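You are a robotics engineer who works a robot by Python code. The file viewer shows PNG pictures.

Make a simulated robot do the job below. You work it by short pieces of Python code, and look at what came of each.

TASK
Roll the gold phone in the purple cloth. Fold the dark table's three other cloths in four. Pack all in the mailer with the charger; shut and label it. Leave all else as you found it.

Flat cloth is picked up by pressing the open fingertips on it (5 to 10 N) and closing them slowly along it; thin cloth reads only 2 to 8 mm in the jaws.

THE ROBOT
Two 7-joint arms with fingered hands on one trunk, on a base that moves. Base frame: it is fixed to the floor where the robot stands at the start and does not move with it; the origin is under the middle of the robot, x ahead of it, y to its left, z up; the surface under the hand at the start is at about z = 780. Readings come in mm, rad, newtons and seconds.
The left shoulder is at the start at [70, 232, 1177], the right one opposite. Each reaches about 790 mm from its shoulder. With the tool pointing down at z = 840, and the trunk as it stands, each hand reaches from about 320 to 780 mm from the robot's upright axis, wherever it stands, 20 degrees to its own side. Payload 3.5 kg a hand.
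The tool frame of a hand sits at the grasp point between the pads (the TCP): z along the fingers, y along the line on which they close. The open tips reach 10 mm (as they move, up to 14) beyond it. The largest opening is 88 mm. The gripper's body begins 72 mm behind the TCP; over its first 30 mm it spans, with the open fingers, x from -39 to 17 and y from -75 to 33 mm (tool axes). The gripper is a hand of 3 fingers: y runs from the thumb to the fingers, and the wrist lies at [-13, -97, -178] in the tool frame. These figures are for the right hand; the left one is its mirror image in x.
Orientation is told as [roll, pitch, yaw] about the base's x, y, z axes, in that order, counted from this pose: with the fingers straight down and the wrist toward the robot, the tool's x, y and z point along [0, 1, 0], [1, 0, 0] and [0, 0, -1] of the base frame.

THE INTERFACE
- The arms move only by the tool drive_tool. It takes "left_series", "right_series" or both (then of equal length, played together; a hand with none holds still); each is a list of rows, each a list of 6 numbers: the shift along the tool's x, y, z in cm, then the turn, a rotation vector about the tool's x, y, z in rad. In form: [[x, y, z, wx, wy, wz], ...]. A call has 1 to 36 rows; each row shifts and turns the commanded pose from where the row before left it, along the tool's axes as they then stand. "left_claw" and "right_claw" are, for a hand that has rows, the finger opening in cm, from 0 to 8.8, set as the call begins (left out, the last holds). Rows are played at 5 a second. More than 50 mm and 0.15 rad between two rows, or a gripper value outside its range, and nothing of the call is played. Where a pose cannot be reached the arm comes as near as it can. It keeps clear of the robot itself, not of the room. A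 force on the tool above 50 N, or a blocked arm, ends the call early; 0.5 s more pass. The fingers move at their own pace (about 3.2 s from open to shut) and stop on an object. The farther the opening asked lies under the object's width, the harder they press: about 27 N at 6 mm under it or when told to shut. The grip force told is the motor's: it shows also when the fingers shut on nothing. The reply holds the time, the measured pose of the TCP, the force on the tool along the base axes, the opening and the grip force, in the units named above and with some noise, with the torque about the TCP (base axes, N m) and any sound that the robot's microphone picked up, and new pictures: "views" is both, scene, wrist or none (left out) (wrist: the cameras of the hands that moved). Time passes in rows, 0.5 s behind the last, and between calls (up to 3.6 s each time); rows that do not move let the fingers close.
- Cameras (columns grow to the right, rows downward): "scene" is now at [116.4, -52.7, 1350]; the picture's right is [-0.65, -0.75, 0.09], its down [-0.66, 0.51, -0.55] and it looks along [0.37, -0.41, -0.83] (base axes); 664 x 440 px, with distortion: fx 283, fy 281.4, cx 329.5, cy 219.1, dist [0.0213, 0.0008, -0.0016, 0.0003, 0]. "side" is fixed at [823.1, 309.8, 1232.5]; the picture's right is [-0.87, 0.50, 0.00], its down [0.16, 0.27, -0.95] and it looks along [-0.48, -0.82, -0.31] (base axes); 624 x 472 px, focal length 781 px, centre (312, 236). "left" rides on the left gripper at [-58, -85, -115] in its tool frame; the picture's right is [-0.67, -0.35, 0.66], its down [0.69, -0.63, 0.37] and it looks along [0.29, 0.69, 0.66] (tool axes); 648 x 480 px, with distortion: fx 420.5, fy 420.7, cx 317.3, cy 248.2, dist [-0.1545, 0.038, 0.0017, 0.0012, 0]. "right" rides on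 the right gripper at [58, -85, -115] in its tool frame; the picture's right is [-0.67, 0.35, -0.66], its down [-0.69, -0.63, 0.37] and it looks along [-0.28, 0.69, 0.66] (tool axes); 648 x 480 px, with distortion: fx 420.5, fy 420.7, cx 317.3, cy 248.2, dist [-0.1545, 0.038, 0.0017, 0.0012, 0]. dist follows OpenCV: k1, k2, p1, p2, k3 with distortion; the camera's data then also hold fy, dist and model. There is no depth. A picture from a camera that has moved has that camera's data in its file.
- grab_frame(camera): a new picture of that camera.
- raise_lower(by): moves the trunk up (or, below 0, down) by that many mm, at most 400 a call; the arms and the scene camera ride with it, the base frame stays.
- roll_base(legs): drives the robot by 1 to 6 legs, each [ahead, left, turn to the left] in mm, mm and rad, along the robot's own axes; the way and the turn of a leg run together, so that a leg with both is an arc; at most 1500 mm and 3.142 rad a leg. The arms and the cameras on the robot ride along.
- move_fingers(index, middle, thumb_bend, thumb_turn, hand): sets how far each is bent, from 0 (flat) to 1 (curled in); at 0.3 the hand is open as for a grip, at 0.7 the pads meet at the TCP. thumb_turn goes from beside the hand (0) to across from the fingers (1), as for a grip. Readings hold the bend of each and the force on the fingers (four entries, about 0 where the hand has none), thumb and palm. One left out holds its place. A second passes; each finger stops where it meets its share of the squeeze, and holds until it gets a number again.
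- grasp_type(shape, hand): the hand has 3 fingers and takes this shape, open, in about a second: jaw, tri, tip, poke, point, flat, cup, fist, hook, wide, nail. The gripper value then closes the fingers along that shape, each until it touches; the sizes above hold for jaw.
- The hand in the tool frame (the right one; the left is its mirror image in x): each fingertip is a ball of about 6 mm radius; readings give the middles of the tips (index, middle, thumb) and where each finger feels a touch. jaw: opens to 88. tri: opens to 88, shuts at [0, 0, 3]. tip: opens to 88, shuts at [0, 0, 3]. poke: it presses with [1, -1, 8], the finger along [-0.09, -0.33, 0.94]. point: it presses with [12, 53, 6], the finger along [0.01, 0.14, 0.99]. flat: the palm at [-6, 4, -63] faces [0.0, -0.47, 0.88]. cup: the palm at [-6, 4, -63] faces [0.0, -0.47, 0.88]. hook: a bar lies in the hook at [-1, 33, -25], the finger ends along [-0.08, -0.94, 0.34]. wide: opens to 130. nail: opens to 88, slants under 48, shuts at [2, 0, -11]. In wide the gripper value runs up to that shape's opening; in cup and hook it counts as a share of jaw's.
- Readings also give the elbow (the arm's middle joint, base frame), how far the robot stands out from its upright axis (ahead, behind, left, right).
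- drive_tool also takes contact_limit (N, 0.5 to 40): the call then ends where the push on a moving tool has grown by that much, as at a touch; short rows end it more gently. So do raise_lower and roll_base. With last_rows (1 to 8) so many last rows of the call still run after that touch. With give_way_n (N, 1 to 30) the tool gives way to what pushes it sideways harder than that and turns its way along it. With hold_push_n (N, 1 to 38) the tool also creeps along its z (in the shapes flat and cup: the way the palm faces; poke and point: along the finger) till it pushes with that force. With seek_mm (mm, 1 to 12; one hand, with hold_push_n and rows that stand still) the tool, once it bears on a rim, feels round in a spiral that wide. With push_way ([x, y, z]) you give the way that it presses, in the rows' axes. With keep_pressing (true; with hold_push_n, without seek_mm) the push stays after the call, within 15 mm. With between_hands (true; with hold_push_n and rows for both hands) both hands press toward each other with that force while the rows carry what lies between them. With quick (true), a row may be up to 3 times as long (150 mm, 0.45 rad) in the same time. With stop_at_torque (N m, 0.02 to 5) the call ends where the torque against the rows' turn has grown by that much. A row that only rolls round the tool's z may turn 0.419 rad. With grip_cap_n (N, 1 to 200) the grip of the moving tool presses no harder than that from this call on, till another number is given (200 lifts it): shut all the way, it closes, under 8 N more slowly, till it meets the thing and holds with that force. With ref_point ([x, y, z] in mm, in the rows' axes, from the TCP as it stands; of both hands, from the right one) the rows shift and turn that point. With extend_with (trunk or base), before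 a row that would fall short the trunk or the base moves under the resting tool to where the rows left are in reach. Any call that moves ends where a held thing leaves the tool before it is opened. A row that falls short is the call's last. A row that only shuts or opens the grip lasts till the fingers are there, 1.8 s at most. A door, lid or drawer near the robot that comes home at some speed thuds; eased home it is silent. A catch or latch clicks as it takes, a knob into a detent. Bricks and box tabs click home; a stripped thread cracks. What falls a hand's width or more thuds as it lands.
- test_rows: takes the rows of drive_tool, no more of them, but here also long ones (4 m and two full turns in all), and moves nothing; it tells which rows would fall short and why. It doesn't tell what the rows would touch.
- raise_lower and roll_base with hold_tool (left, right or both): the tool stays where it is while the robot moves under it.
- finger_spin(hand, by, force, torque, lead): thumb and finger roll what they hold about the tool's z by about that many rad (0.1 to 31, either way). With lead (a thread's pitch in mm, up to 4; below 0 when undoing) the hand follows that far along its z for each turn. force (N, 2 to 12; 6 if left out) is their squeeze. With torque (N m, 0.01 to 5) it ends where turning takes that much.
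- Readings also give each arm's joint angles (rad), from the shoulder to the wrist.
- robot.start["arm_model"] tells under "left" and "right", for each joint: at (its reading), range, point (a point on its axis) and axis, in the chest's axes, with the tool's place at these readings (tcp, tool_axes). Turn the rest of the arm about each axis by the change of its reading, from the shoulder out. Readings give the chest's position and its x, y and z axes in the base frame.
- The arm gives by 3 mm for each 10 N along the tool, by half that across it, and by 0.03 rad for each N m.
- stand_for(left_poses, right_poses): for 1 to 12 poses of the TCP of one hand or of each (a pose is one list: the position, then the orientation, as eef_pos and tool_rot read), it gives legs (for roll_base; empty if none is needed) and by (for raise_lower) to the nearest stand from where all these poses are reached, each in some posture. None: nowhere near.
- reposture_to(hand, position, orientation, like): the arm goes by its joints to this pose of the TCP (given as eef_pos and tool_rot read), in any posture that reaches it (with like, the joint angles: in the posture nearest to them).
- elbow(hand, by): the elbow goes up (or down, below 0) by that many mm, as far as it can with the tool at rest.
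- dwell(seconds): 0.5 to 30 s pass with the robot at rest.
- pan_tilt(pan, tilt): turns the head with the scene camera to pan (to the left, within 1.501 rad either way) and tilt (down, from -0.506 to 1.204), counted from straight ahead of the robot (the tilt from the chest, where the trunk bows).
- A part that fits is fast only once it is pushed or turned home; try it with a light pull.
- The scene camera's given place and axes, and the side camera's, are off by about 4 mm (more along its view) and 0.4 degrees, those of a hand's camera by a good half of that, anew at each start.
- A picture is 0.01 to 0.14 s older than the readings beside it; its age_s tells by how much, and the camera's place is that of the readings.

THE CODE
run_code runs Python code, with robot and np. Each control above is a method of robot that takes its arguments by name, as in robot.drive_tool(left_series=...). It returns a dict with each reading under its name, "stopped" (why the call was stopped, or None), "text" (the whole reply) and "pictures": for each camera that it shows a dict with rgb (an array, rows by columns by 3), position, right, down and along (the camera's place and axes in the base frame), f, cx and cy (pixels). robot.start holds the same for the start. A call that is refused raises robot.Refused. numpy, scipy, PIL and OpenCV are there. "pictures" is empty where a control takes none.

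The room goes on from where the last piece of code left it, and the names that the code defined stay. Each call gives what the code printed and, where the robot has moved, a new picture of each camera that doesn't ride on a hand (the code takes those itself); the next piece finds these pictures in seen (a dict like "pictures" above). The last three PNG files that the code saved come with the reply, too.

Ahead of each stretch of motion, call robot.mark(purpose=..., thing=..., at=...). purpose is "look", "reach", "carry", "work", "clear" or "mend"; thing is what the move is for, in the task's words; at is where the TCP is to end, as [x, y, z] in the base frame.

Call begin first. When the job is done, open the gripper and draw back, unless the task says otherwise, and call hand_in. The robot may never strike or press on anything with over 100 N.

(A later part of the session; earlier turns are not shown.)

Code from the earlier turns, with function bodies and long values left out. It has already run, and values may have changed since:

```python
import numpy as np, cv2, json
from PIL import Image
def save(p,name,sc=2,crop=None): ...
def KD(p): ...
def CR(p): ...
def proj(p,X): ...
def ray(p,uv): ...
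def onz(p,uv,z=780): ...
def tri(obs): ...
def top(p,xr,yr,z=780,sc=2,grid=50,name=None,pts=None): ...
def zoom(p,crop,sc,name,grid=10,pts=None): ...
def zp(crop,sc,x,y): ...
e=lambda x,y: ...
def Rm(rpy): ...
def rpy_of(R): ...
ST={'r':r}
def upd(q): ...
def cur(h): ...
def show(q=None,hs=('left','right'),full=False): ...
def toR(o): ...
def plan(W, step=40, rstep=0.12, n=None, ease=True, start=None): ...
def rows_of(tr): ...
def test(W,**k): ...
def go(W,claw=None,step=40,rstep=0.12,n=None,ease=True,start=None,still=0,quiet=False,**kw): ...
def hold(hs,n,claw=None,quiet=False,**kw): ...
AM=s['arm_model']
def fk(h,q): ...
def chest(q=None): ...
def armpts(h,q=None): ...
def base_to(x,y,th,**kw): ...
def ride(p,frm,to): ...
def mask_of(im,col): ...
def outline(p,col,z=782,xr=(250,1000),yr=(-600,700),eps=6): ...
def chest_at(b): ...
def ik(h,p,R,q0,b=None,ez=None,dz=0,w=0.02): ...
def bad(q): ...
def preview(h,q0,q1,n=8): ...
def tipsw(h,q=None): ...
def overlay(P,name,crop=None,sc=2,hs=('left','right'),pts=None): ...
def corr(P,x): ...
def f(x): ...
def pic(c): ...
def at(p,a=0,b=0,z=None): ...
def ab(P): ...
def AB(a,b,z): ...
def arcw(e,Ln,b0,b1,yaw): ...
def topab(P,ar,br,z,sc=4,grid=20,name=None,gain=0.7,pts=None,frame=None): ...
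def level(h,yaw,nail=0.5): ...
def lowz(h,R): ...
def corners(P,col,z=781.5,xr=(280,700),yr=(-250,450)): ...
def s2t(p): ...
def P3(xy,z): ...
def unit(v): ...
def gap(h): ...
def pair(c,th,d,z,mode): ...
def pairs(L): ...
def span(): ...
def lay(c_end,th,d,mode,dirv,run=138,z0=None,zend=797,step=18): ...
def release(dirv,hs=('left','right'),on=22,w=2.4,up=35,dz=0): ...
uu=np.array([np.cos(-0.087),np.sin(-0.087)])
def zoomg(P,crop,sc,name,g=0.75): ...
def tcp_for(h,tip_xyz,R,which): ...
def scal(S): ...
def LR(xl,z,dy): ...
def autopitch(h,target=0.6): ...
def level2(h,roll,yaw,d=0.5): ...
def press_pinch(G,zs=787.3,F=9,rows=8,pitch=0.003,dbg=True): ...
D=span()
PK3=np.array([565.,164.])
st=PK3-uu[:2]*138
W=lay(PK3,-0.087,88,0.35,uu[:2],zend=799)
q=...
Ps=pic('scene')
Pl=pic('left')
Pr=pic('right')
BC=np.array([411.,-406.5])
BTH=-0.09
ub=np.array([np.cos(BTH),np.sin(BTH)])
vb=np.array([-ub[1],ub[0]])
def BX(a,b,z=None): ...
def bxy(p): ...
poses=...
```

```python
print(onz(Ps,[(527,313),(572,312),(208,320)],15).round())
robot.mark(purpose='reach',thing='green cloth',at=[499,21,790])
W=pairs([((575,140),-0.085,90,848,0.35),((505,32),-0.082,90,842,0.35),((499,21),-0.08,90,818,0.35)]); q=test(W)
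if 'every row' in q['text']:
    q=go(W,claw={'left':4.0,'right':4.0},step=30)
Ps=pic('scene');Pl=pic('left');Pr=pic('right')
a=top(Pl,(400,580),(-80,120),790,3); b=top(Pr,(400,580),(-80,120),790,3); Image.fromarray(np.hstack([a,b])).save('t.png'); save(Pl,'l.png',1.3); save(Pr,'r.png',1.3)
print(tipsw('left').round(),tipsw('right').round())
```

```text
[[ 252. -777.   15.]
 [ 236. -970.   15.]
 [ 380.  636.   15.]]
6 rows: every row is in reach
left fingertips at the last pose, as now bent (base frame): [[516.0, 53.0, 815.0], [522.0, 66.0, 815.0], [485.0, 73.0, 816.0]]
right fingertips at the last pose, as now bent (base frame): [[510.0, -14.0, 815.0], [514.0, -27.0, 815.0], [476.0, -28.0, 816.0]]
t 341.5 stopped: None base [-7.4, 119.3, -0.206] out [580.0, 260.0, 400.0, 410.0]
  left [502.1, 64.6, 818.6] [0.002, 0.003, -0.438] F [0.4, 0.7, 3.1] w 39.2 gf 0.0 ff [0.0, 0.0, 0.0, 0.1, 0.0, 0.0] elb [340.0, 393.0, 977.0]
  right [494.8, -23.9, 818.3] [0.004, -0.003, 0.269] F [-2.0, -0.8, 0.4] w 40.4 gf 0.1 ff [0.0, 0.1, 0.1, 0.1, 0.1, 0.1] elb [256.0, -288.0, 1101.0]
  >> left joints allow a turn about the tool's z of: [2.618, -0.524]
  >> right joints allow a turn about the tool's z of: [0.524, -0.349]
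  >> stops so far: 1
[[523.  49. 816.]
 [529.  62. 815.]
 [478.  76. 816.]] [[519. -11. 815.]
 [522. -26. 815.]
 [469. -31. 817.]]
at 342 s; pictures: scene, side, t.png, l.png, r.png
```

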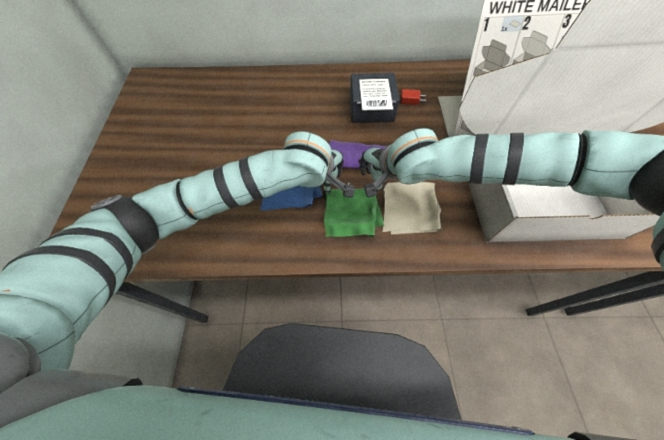

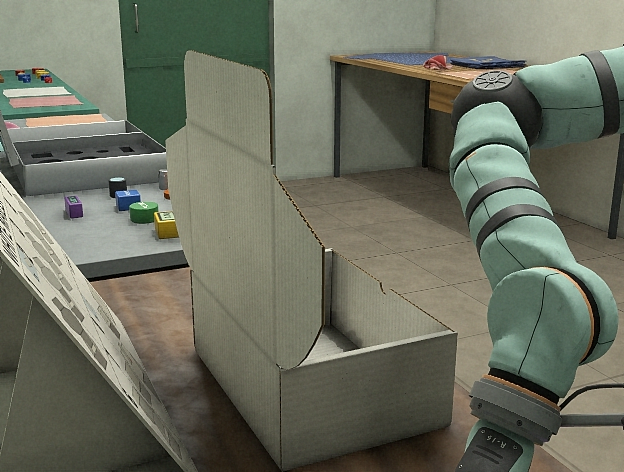

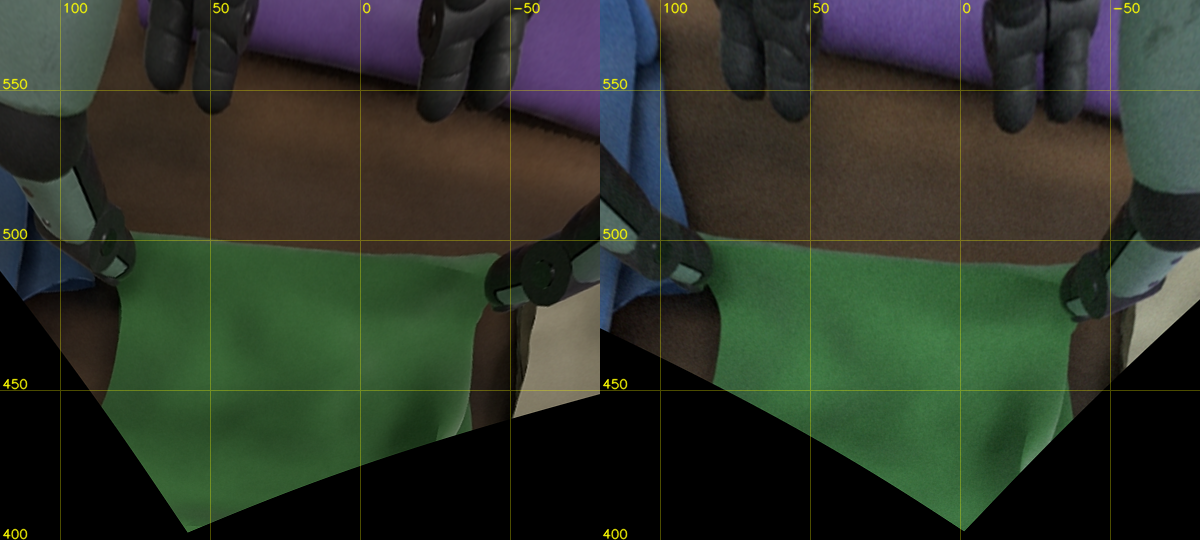

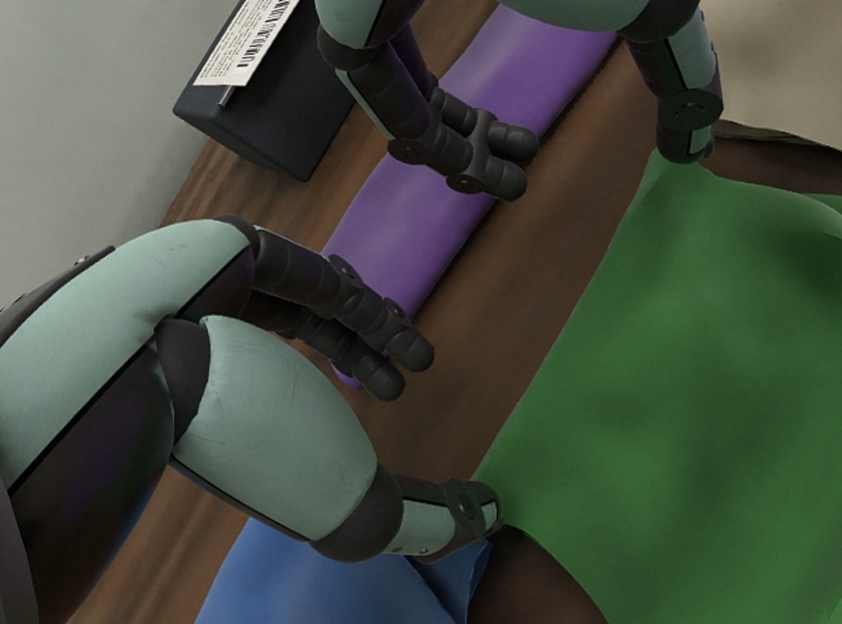

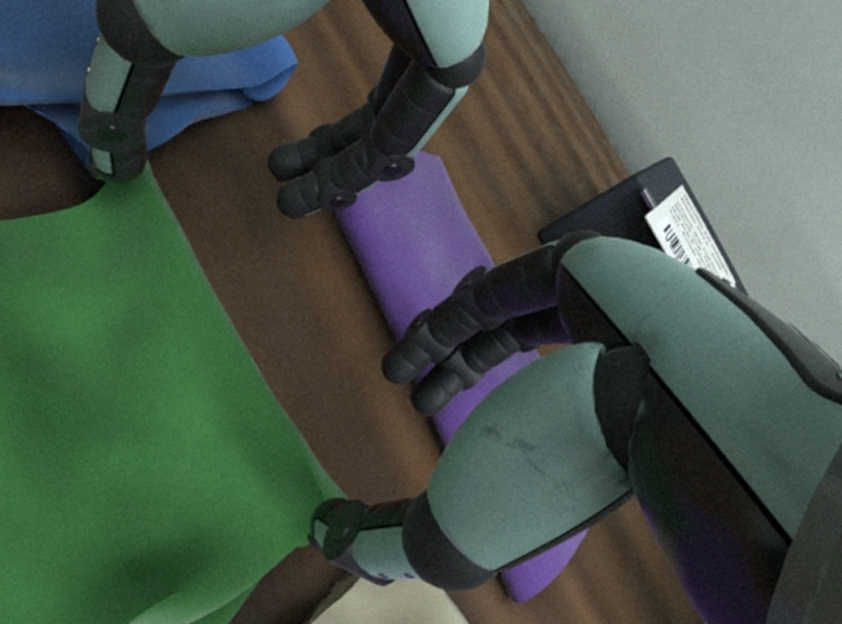

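```python
def pair2(c,th,d,z,m=0.3,r=0.12,p=0.0):
    u=np.array([np.cos(th),np.sin(th)]); v=np.array([-u[1],u[0]]); c=np.array(c,float)
    return {'left':(P3(c+v*d/2,z),(-r,p,th-m)),'right':(P3(c-v*d/2,z),(r,p,th+m))}
def pairs2(L):
    ps=[pair2(*a) for a in L]; return {h:[p[h] for p in ps] for h in('left','right')}
def spine_pinch(c,th,d=80,zs=789.0,F=9,p=-0.004,back=1.9):
    P=pair2(c,th,d,0,p=p); W={}
    for h in P:
        R=Rm(P[h][1]); t=np.array(ST['r'][h+'_fingertips'])[2]; z=zs-(R@t)[2]
        W[h]=[(P3(P[h][0][:2],z+14),R),(P3(P[h][0][:2],z),R)]
    q=test(W)
    if 'every row' not in q['text']: return False
    q=go(W,step=7,ease=False,still=5,hold_push_n=F,keep_pressing=True,quiet=True)
    if bad(q): show(q); return False
    if min(q[h+'_wrist_force'][2] for h in P)<F*0.55: q=hold(tuple(P),3,hold_push_n=F,keep_pressing=True,quiet=True)
    show(q,full=True); print(tipsw('left').round(1),tipsw('right').round(1))
    return True
def spine_close(F=9,back=1.8):
    rows=[[0,-back/7,0,0,0,0]]*7+[[0.]*6]*3
    q=upd(robot.drive_tool(left_series=rows,right_series=rows,left_claw=0,right_claw=0,hold_push_n=F,grip_cap_n=200)); show(q,full=True)
    g={h:gap(h) for h in('left','right')}; print('gaps',g,'span',span()); return min(g.values())>3
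robot.mark(purpose='reach',thing='green cloth',at=[499,18,792])
ok=spine_pinch((499.5,18),-0.09)
Pl=pic('left');Pr=pic('right'); save(Pl,'l.png',1.3); save(Pr,'r.png',1.3)
```

```text
2 rows: every row is in reach
left fingertips at the last pose, as now bent (base frame): [[525.0, 44.0, 789.0], [530.0, 56.0, 786.0], [478.0, 68.0, 789.0]]
right fingertips at the last pose, as now bent (base frame): [[520.0, -11.0, 788.0], [523.0, -24.0, 786.0], [469.0, -27.0, 788.0]]
t 343.7 stopped: None base [-7.4, 119.3, -0.206] out [580.0, 260.0, 410.0, 420.0]
  left [502.1, 57.9, 791.9] [-0.119, 0.0, -0.384] F [0.5, 1.2, 8.3] w 39.6 gf 0.0 ff [0.0, 1.5, 0.1, 0.0, 0.0, 0.0] elb [327.0, 396.0, 962.0]
     tips [[-4.7, 25.8, 3.0], [9.1, 25.8, 2.8], [0.4, -26.9, 2.2]] q [0.826, 0.529, -0.929, 1.703, 0.798, -1.414, 1.435]
  right [495.5, -20.6, 791.0] [0.117, 0.0, 0.206] F [-1.2, -0.6, 9.6] w 40.8 gf 0.0 ff [0.0, 0.1, 0.0, 0.1, 0.1, 0.0] elb [248.0, -288.0, 1076.0]
     tips [[5.7, 26.8, 3.8], [-9.4, 25.8, 3.4], [0.8, -26.8, 3.9]] q [1.267, 0.698, -1.499, 1.628, 0.915, -0.895, 1.447]
  >> left joints allow a turn about the tool's z of: [2.443, -0.698]
  >> right joints allow a turn about the tool's z of: [1.222, -0.349]
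  >> stops so far: 1
[[524.1  43.6 789.5]
 [529.3  56.3 788. ]
 [477.2  68.1 789.7]] [[520.5  -9.1 787.9]
 [522.6 -24.1 786.5]
 [469.  -24.9 787.2]]
at 344 s; pictures: scene, side, l.png, r.png
```

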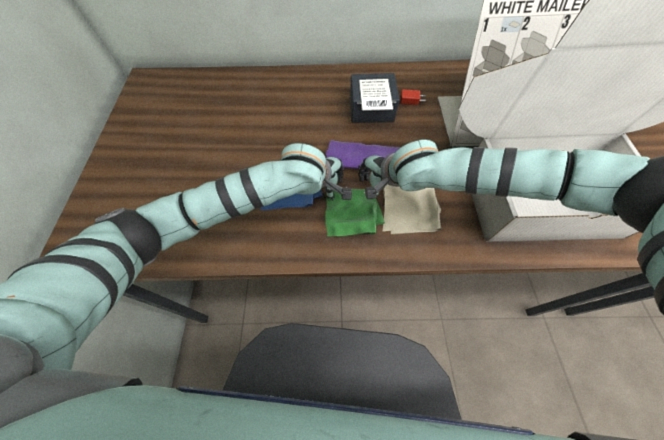

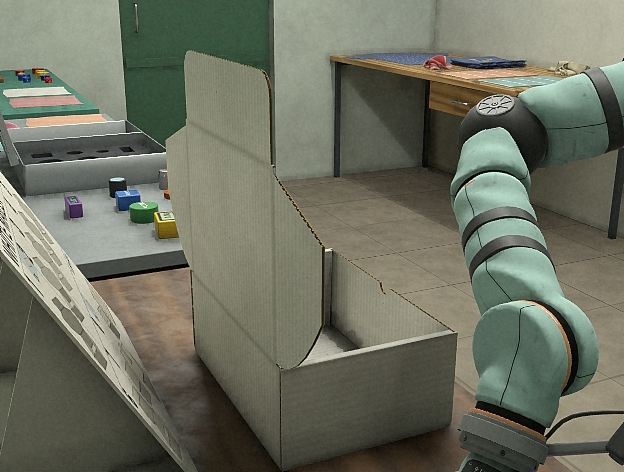

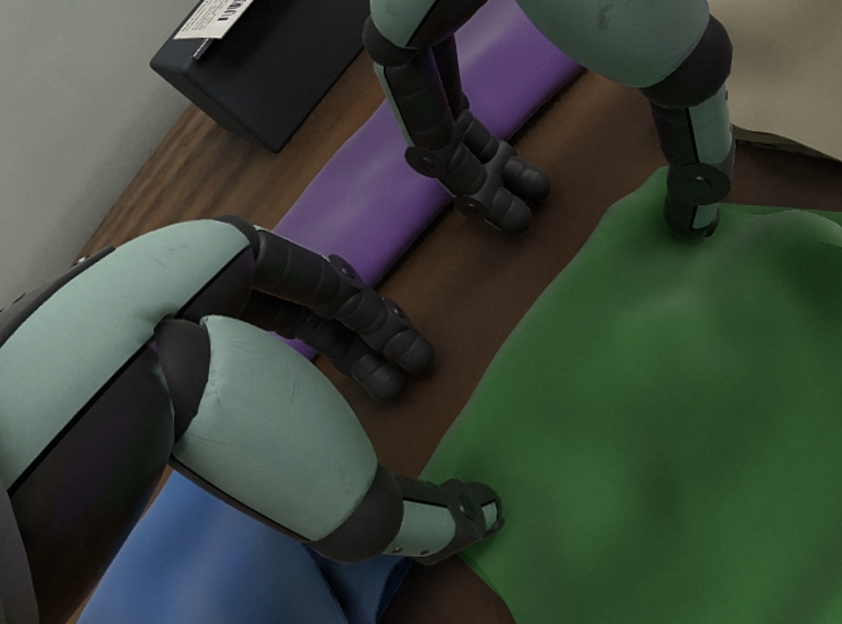

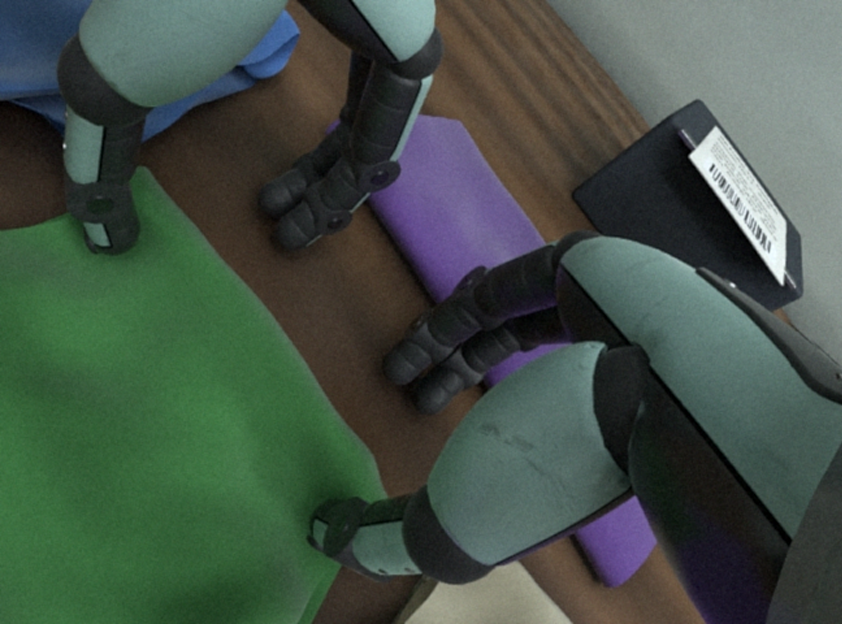

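```python
def spine_close(F=9,back=1.8,wl=0.,wr=0.):
    R={}
    for h,w in(('left',wl),('right',wr)):
        rows=[[0,-back/7,0,0,0,0] for i in range(7)]+[[0.]*6]*3; rows[0][3]=w; R[h+'_series']=rows
    q=upd(robot.drive_tool(**R,left_claw=0,right_claw=0,hold_push_n=F,grip_cap_n=200)); show(q,full=True)
    g={h:gap(h) for h in('left','right')}; print('gaps',g,'span',span()); return min(g.values())>3
robot.mark(purpose='reach',thing='green cloth',at=[482,18,792])
ok=spine_close(wl=-0.028,wr=-0.015)
Ps=pic('scene');Pl=pic('left');Pr=pic('right'); save(Pl,'l.png',1.3); save(Pr,'r.png',1.3)
```

```text
t 346.2 stopped: None base [-7.4, 119.3, -0.206] out [550.0, 260.0, 420.0, 430.0]
  left [485.6, 64.3, 792.7] [-0.122, -0.028, -0.386] F [-0.6, -1.9, 9.6] w 0.0 gf 27.4 ff [0.0, 0.7, 0.1, 0.0, 0.0, 0.1] elb [317.0, 408.0, 954.0]
     tips [[-6.9, 3.2, 4.2], [7.8, 1.2, 4.1], [-1.0, -7.9, 1.8]] q [0.775, 0.55, -0.929, 1.794, 0.747, -1.438, 1.473]
  right [479.0, -24.1, 791.8] [0.12, -0.021, 0.208] F [1.8, 0.8, 9.9] w 0.0 gf 19.0 ff [0.0, 3.0, 0.1, 0.0, 0.0, 0.0] elb [237.0, -301.0, 1070.0]
     tips [[7.0, 4.3, 4.1], [-9.3, 0.6, 4.1], [1.3, -9.6, 3.4]] q [1.225, 0.742, -1.478, 1.719, 0.841, -0.925, 1.503]
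  >> left joints allow a turn about the tool's z of: [4.887, -1.396]
  >> right joints allow a turn about the tool's z of: [1.396, -0.524]
  >> stops so far: 1
gaps {'left': 10.1, 'right': 12.0} span 88.64603770050866
at 346 s; pictures: scene, side, l.png, r.png
```

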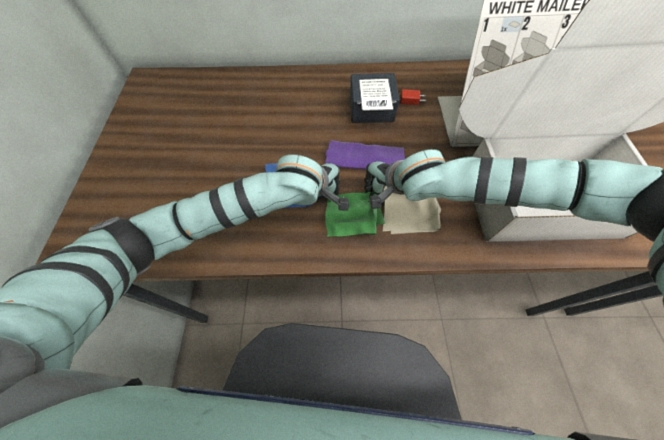

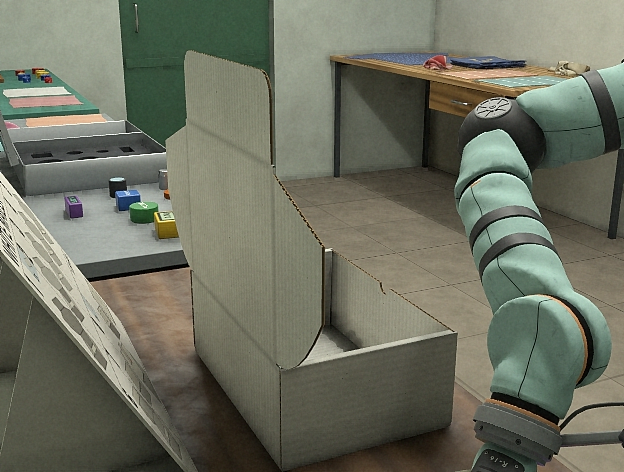

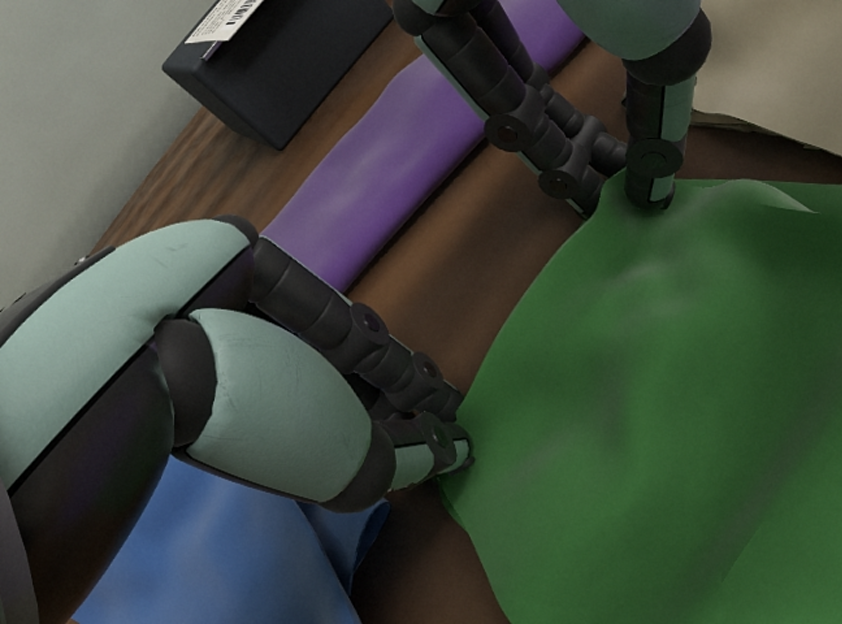

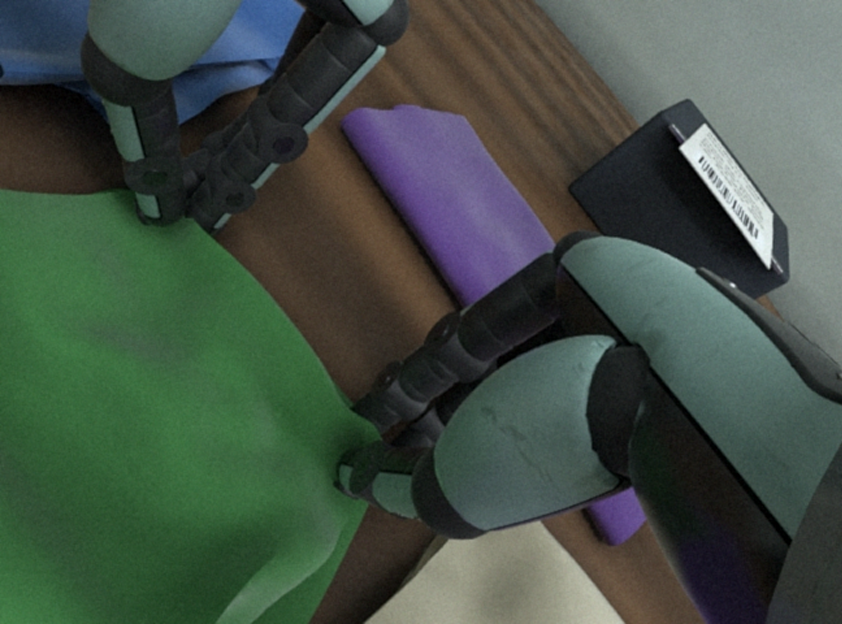

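```python
robot.mark(purpose='carry',thing='green cloth',at=[410,25,915])
D=span()
W=pairs2([((478,20),-0.085,D,812),((440,23),-0.09,D+1,880),((415,25),-0.09,D+1,915)]); q=test(W)
if 'every row' in q['text']: q=go(W,step=16)
print(gap('left'),gap('right'),span())
Ps=pic('scene');Pl=pic('left');Pr=pic('right'); save(Pl,'l.png',1.3); save(Pr,'r.png',1.3); save(Ps,'s.png',4,(260,140,460,290))
```

```text
5 rows: every row is in reach
left fingertips at the last pose, as now bent (base frame): [[419.0, 63.0, 907.0], [423.0, 77.0, 906.0], [411.0, 72.0, 909.0]]
right fingertips at the last pose, as now bent (base frame): [[412.0, -13.0, 908.0], [413.0, -29.0, 906.0], [400.0, -21.0, 908.0]]
t 349.0 stopped: None base [-7.4, 119.3, -0.206] out [480.0, 260.0, 420.0, 470.0]
  left [419.1, 69.5, 911.4] [-0.122, 0.0, -0.384] F [-0.3, 0.1, -0.4] w 0.0 gf 12.2 ff [0.1, 0.0, 0.0, 0.0, 0.0, 0.1] elb [337.0, 403.0, 977.0]
  right [410.5, -20.6, 911.2] [0.12, 0.0, 0.206] F [-2.4, 0.6, -1.2] w 0.0 gf 12.4 ff [0.0, 0.0, 0.0, 0.1, 0.0, 0.0] elb [224.0, -337.0, 1149.0]
  >> left joints allow a turn about the tool's z of: [4.712, -0.524]
  >> right joints allow a turn about the tool's z of: [1.047, -0.524]
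  >> stops so far: 1
7.2 10.9 90.5095022635745
at 350 s; pictures: scene, side, l.png, r.png, s.png
```

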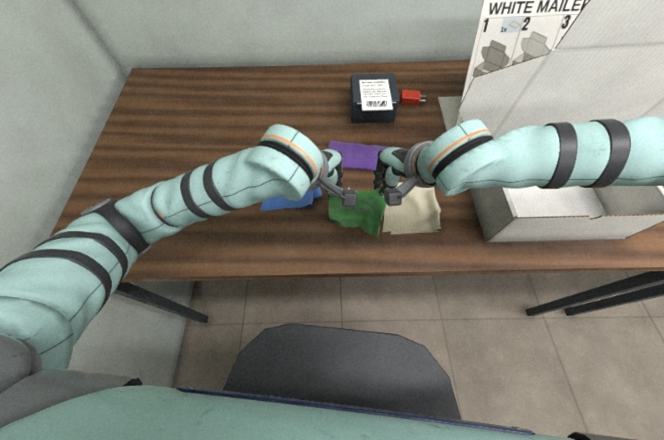

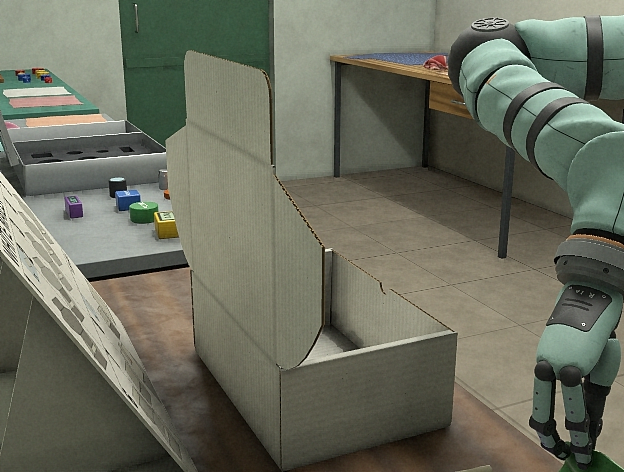

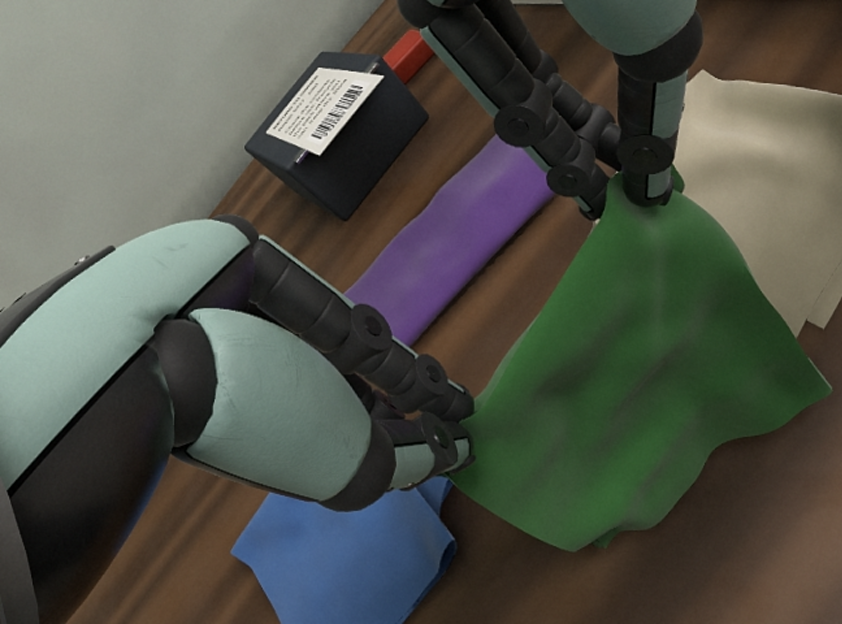

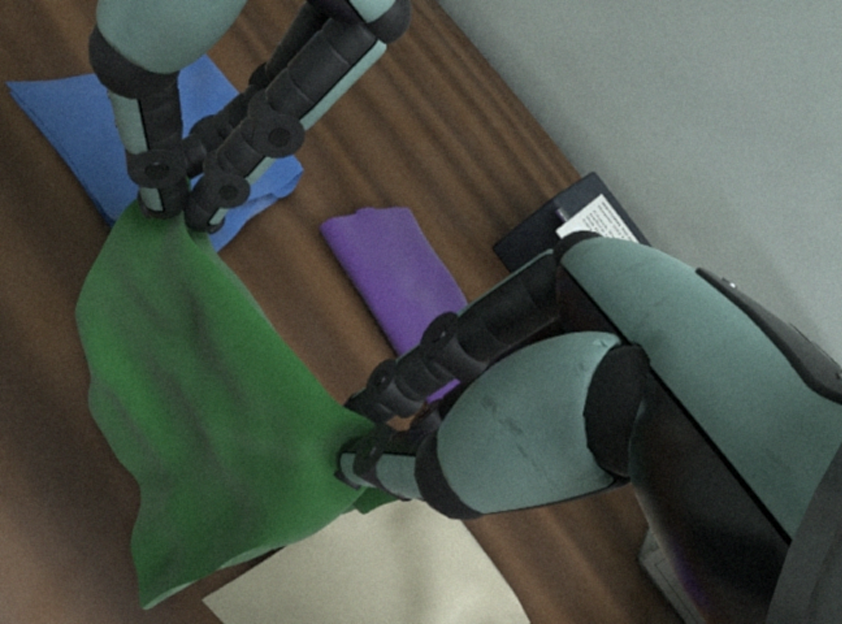

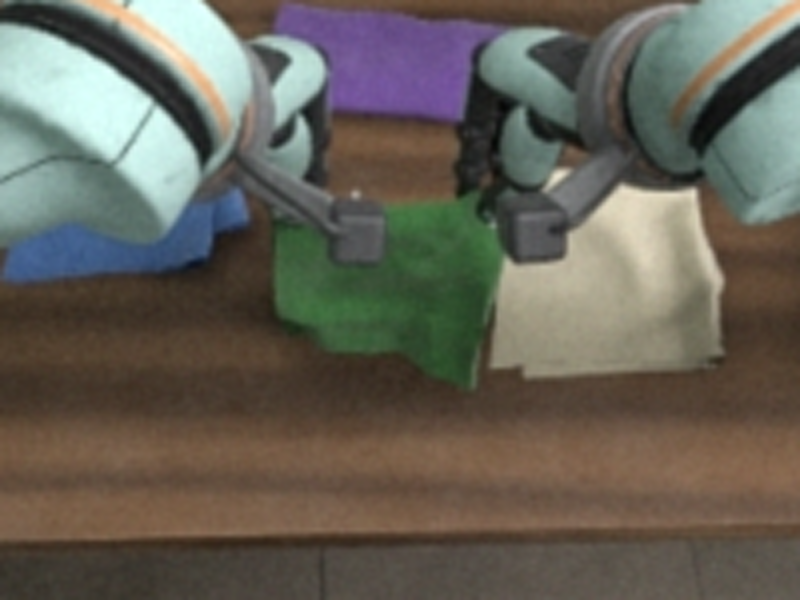

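```python
s=1.3
print('BR',tri([(Pl,(831/s,391/s)),(Pr,(143/s,608/s))]))
print('BL',tri([(Pl,(575/s,550/s)),(Pr,(77/s,300/s))]), tri([(Pl,(575/s,550/s)),(scal(Ps),(260+280/4,140+322/4))]))
print('mid',tri([(Pl,(715/s,447/s)),(Pr,(135/s,480/s))]))
print(tipsw('left').round(),tipsw('right').round())
W=pairs2([((425,24),-0.09,D+3,960),((440,10),-0.09,D+4,1030)]); q=test(W)
```

```text
BR (array([352.7, -16.4, 814.8]), [0.5, 0.5])
BL (array([392.1,  78.5, 850.8]), [3.3, 3.3]) (array([396.3,  80.8, 828.4]), [0.5, 0.5])
mid (array([380.4,  20. , 811.2]), [1.9, 1.9])
[[417.  61. 909.]
 [421.  79. 907.]
 [412.  71. 909.]] [[413. -13. 908.]
 [415. -31. 905.]
 [402. -21. 907.]]
4 rows: every row is in reach
left fingertips at the last pose, as now bent (base frame): [[441.0, 48.0, 1027.0], [446.0, 66.0, 1025.0], [436.0, 58.0, 1027.0]]
right fingertips at the last pose, as now bent (base frame): [[438.0, -27.0, 1026.0], [440.0, -45.0, 1023.0], [427.0, -36.0, 1026.0]]
at 350 s; pictures: scene, side
```

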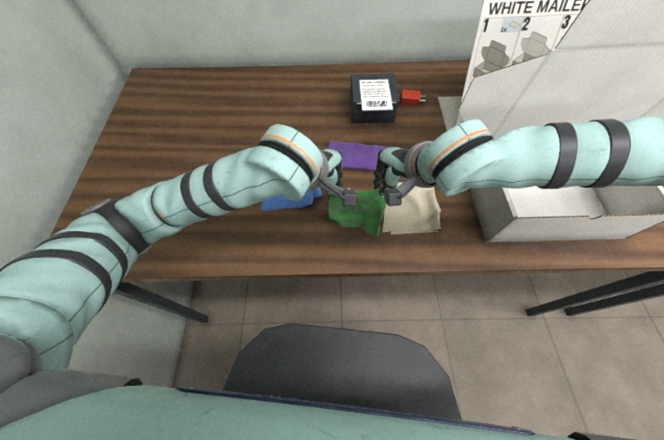

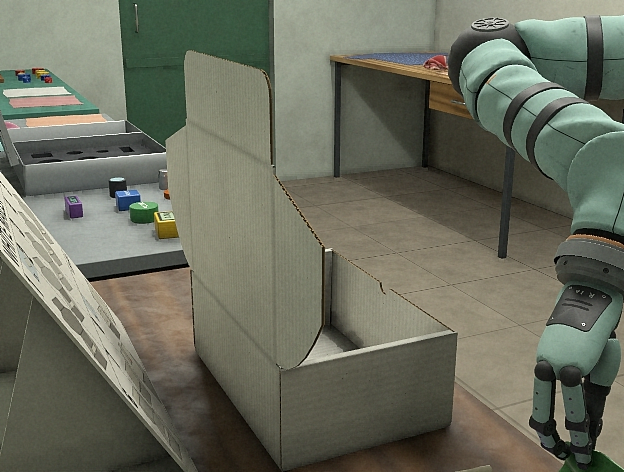

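```python
SB=(-85,-262,-0.09); b0=ST['r']['robot x, y, heading']
c=ride(BX(-22,0,1020),SB,b0); thc=b0[2]; print(c)
robot.mark(purpose='carry',thing='green cloth',at=list(BX(-22,0,1020)))
W=pairs2([((420,10),-0.11,D+3,965),(c[:2],thc,D+4,1020)]); q=test(W)
if 'every row' in q['text']:
    q=go(W,step=24); print(gap('left'),gap('right'),span())
    if not bad(q) and min(gap('left'),gap('right'))>3:
        q=base_to(*SB); print(gap('left'),gap('right'),span())
Ps=pic('scene');Pl=pic('left');Pr=pic('right'); save(Pl,'l.png',1.3); save(Pr,'r.png',1.3); save(Ps,'s.png',2)
```

```text
[ 447.00736619  -77.13593177 1020.        ]
5 rows: every row is in reach
left fingertips at the last pose, as now bent (base frame): [[453.0, -40.0, 1017.0], [459.0, -22.0, 1015.0], [448.0, -29.0, 1016.0]]
right fingertips at the last pose, as now bent (base frame): [[441.0, -114.0, 1017.0], [440.0, -132.0, 1013.0], [429.0, -121.0, 1016.0]]
t 352.4 stopped: None base [-7.4, 119.3, -0.206] out [530.0, 260.0, 320.0, 530.0]
  left [455.6, -32.0, 1018.6] [-0.113, -0.002, -0.506] F [0.8, -0.1, 0.7] w 0.0 gf 12.0 ff [0.0, 0.0, 0.1, 0.1, 0.0, 0.0] elb [388.0, 298.0, 1059.0]
  right [437.5, -122.6, 1019.7] [0.122, 0.007, 0.101] F [0.3, 1.6, 0.7] w 0.0 gf 12.1 ff [0.1, 0.1, 0.0, 0.1, 0.0, 0.1] elb [157.0, -383.0, 1223.0]
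  >> left joints allow a turn about the tool's z of: [2.443, -1.396]
  >> right joints allow a turn about the tool's z of: [1.92, -1.92]
  >> stops so far: 1
8.1 10.9 92.3903133450688
t 355.5 stopped: None base [-87.9, -260.9, -0.09] out [530.0, 260.0, 320.0, 530.0]
  left [392.2, -358.4, 1018.9] [-0.112, 0.0, -0.389] F [-0.3, 0.3, 1.7] w 0.0 gf 12.9 ff [0.1, 0.0, 0.1, 0.0, 0.0, 0.0] elb [286.1, -37.0, 1060.0]
  right [384.6, -450.4, 1019.4] [0.124, 0.007, 0.218] F [0.0, 0.8, -1.2] w 0.0 gf 12.9 ff [0.0, 0.0, 0.0, 0.1, 0.1, 0.0] elb [136.0, -740.0, 1223.0]
  >> stops so far: 1
8.1 10.9 92.31337931199356
at 356 s; pictures: scene, side, l.png, r.png, s.png
```

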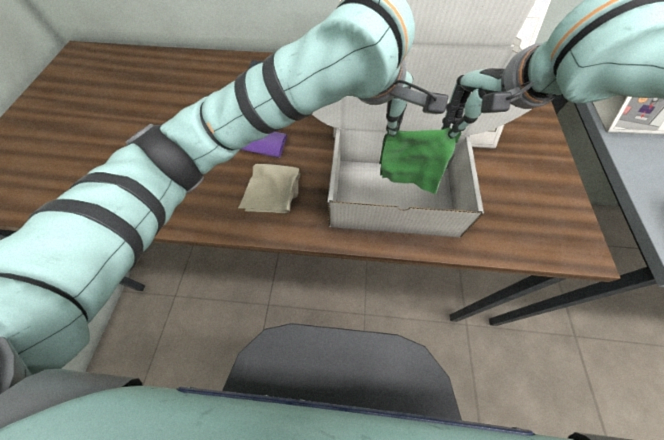

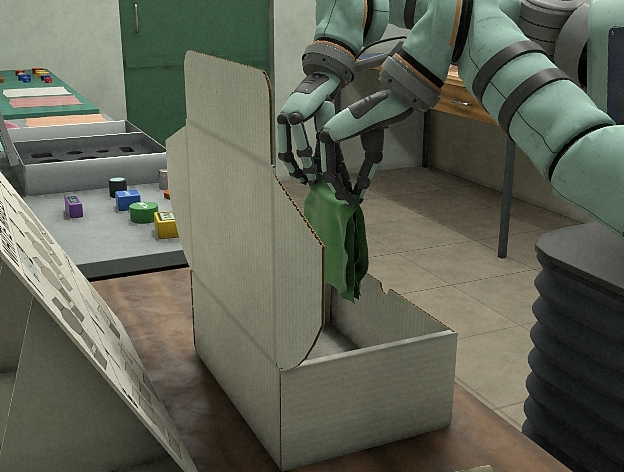

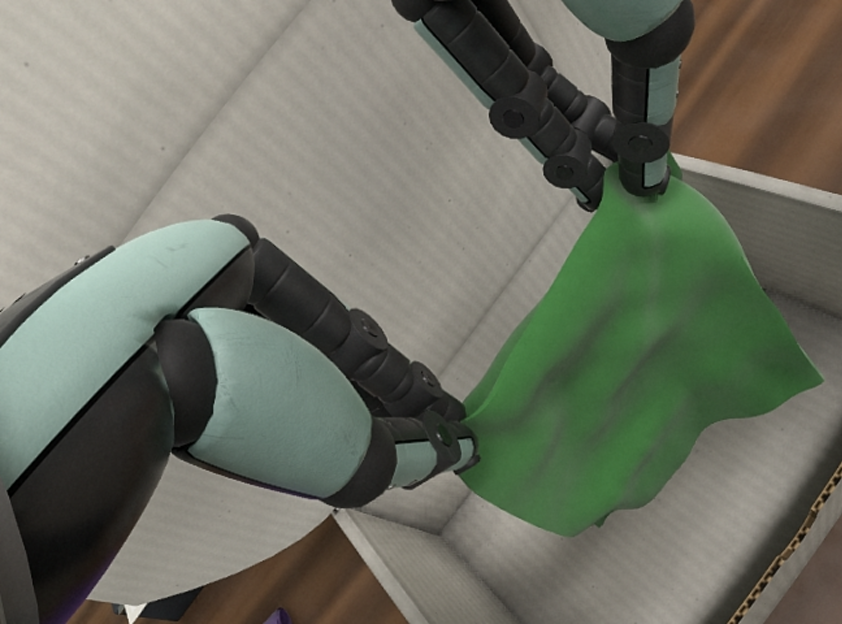

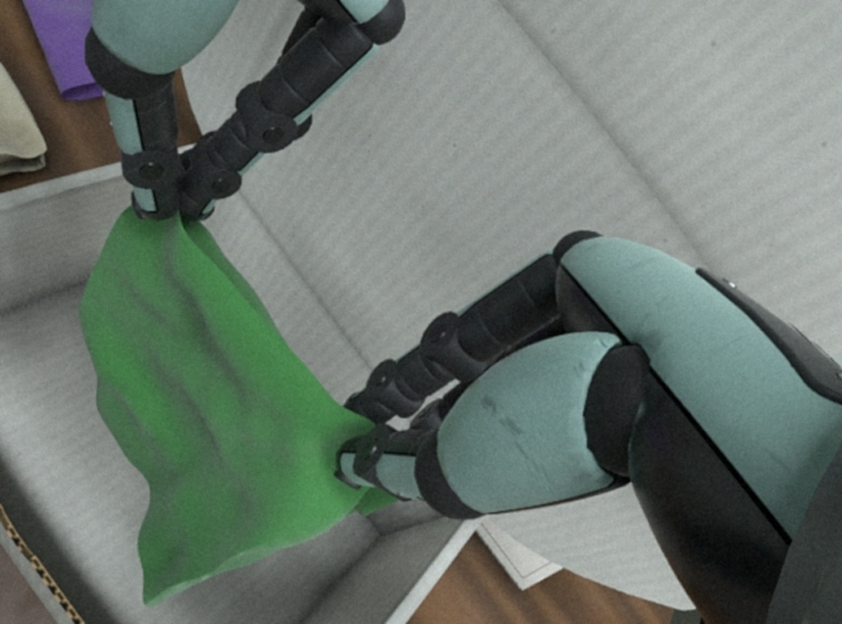

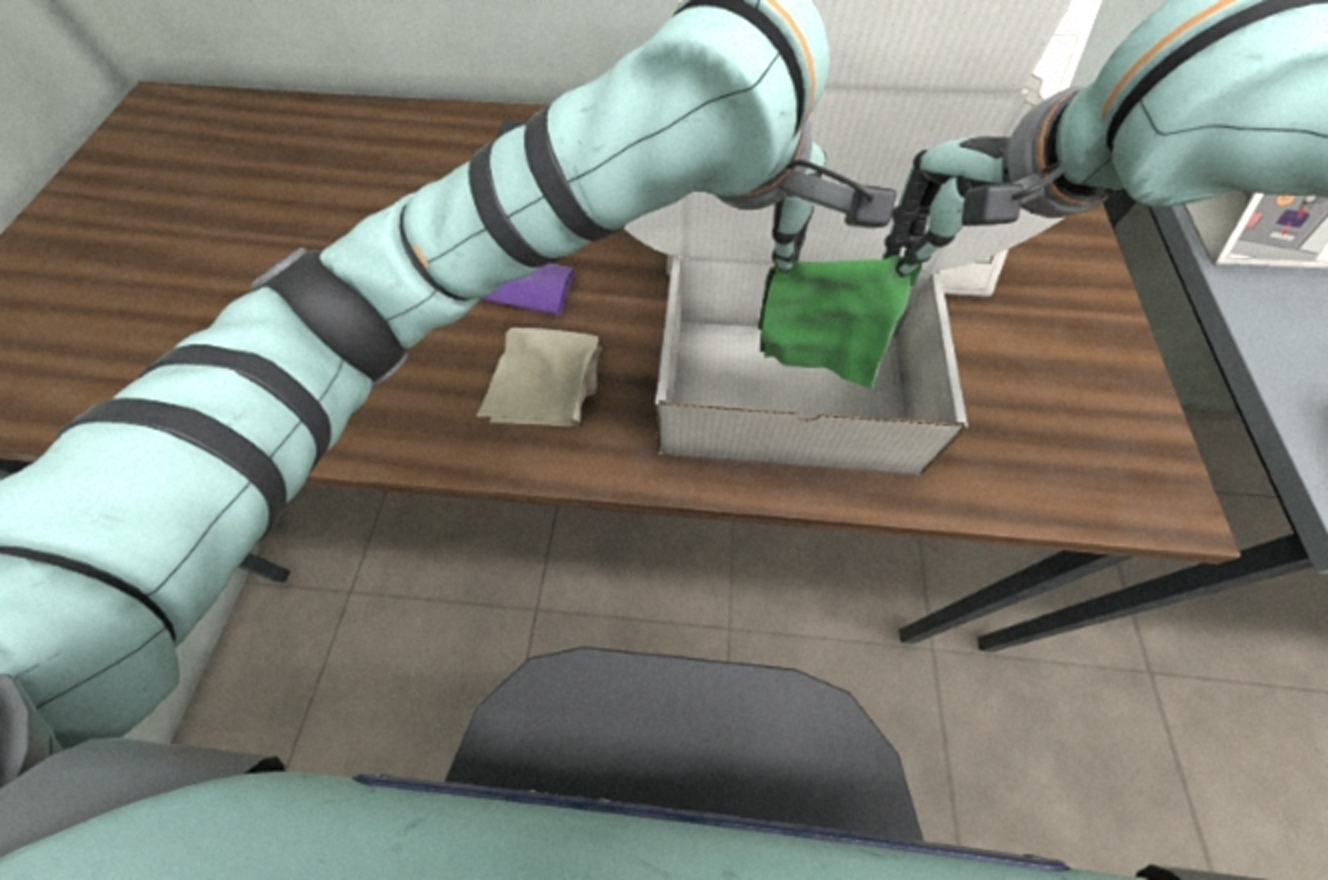

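```python
def boxlines(P,name,sc=2,crop=None,extra=None):
    im=np.ascontiguousarray(cv2.resize(P['rgb'],None,fx=sc,fy=sc,interpolation=cv2.INTER_CUBIC))
    L=[]
    for z in(784,886):
        c=[BX(-94,133,z),BX(94,133,z),BX(94,-133,z),BX(-94,-133,z)]; L+=[(c[i],c[(i+1)%4]) for i in range(4)]
    L+=extra or []
    for a,b in L:
        X=np.linspace(a,b,40); ok=(X-P['position'])@P['along']>0.45*np.linalg.norm(X-P['position'],axis=1)
        for u in proj(P,X[ok]) if ok.any() else []: cv2.circle(im,(int((u[0]+.5)*sc),int((u[1]+.5)*sc)),1,(255,0,0),-1)
    if crop: im=im[crop[1]*sc:crop[3]*sc,crop[0]*sc:crop[2]*sc]
    Image.fromarray(im).save(name)
boxlines(Pl,'l.png'); boxlines(Pr,'r.png'); Pd=pic('side'); boxlines(Pd,'d.png',4,(250,120,480,400))
```

```text
at 357 s; pictures: l.png, r.png, d.png
```

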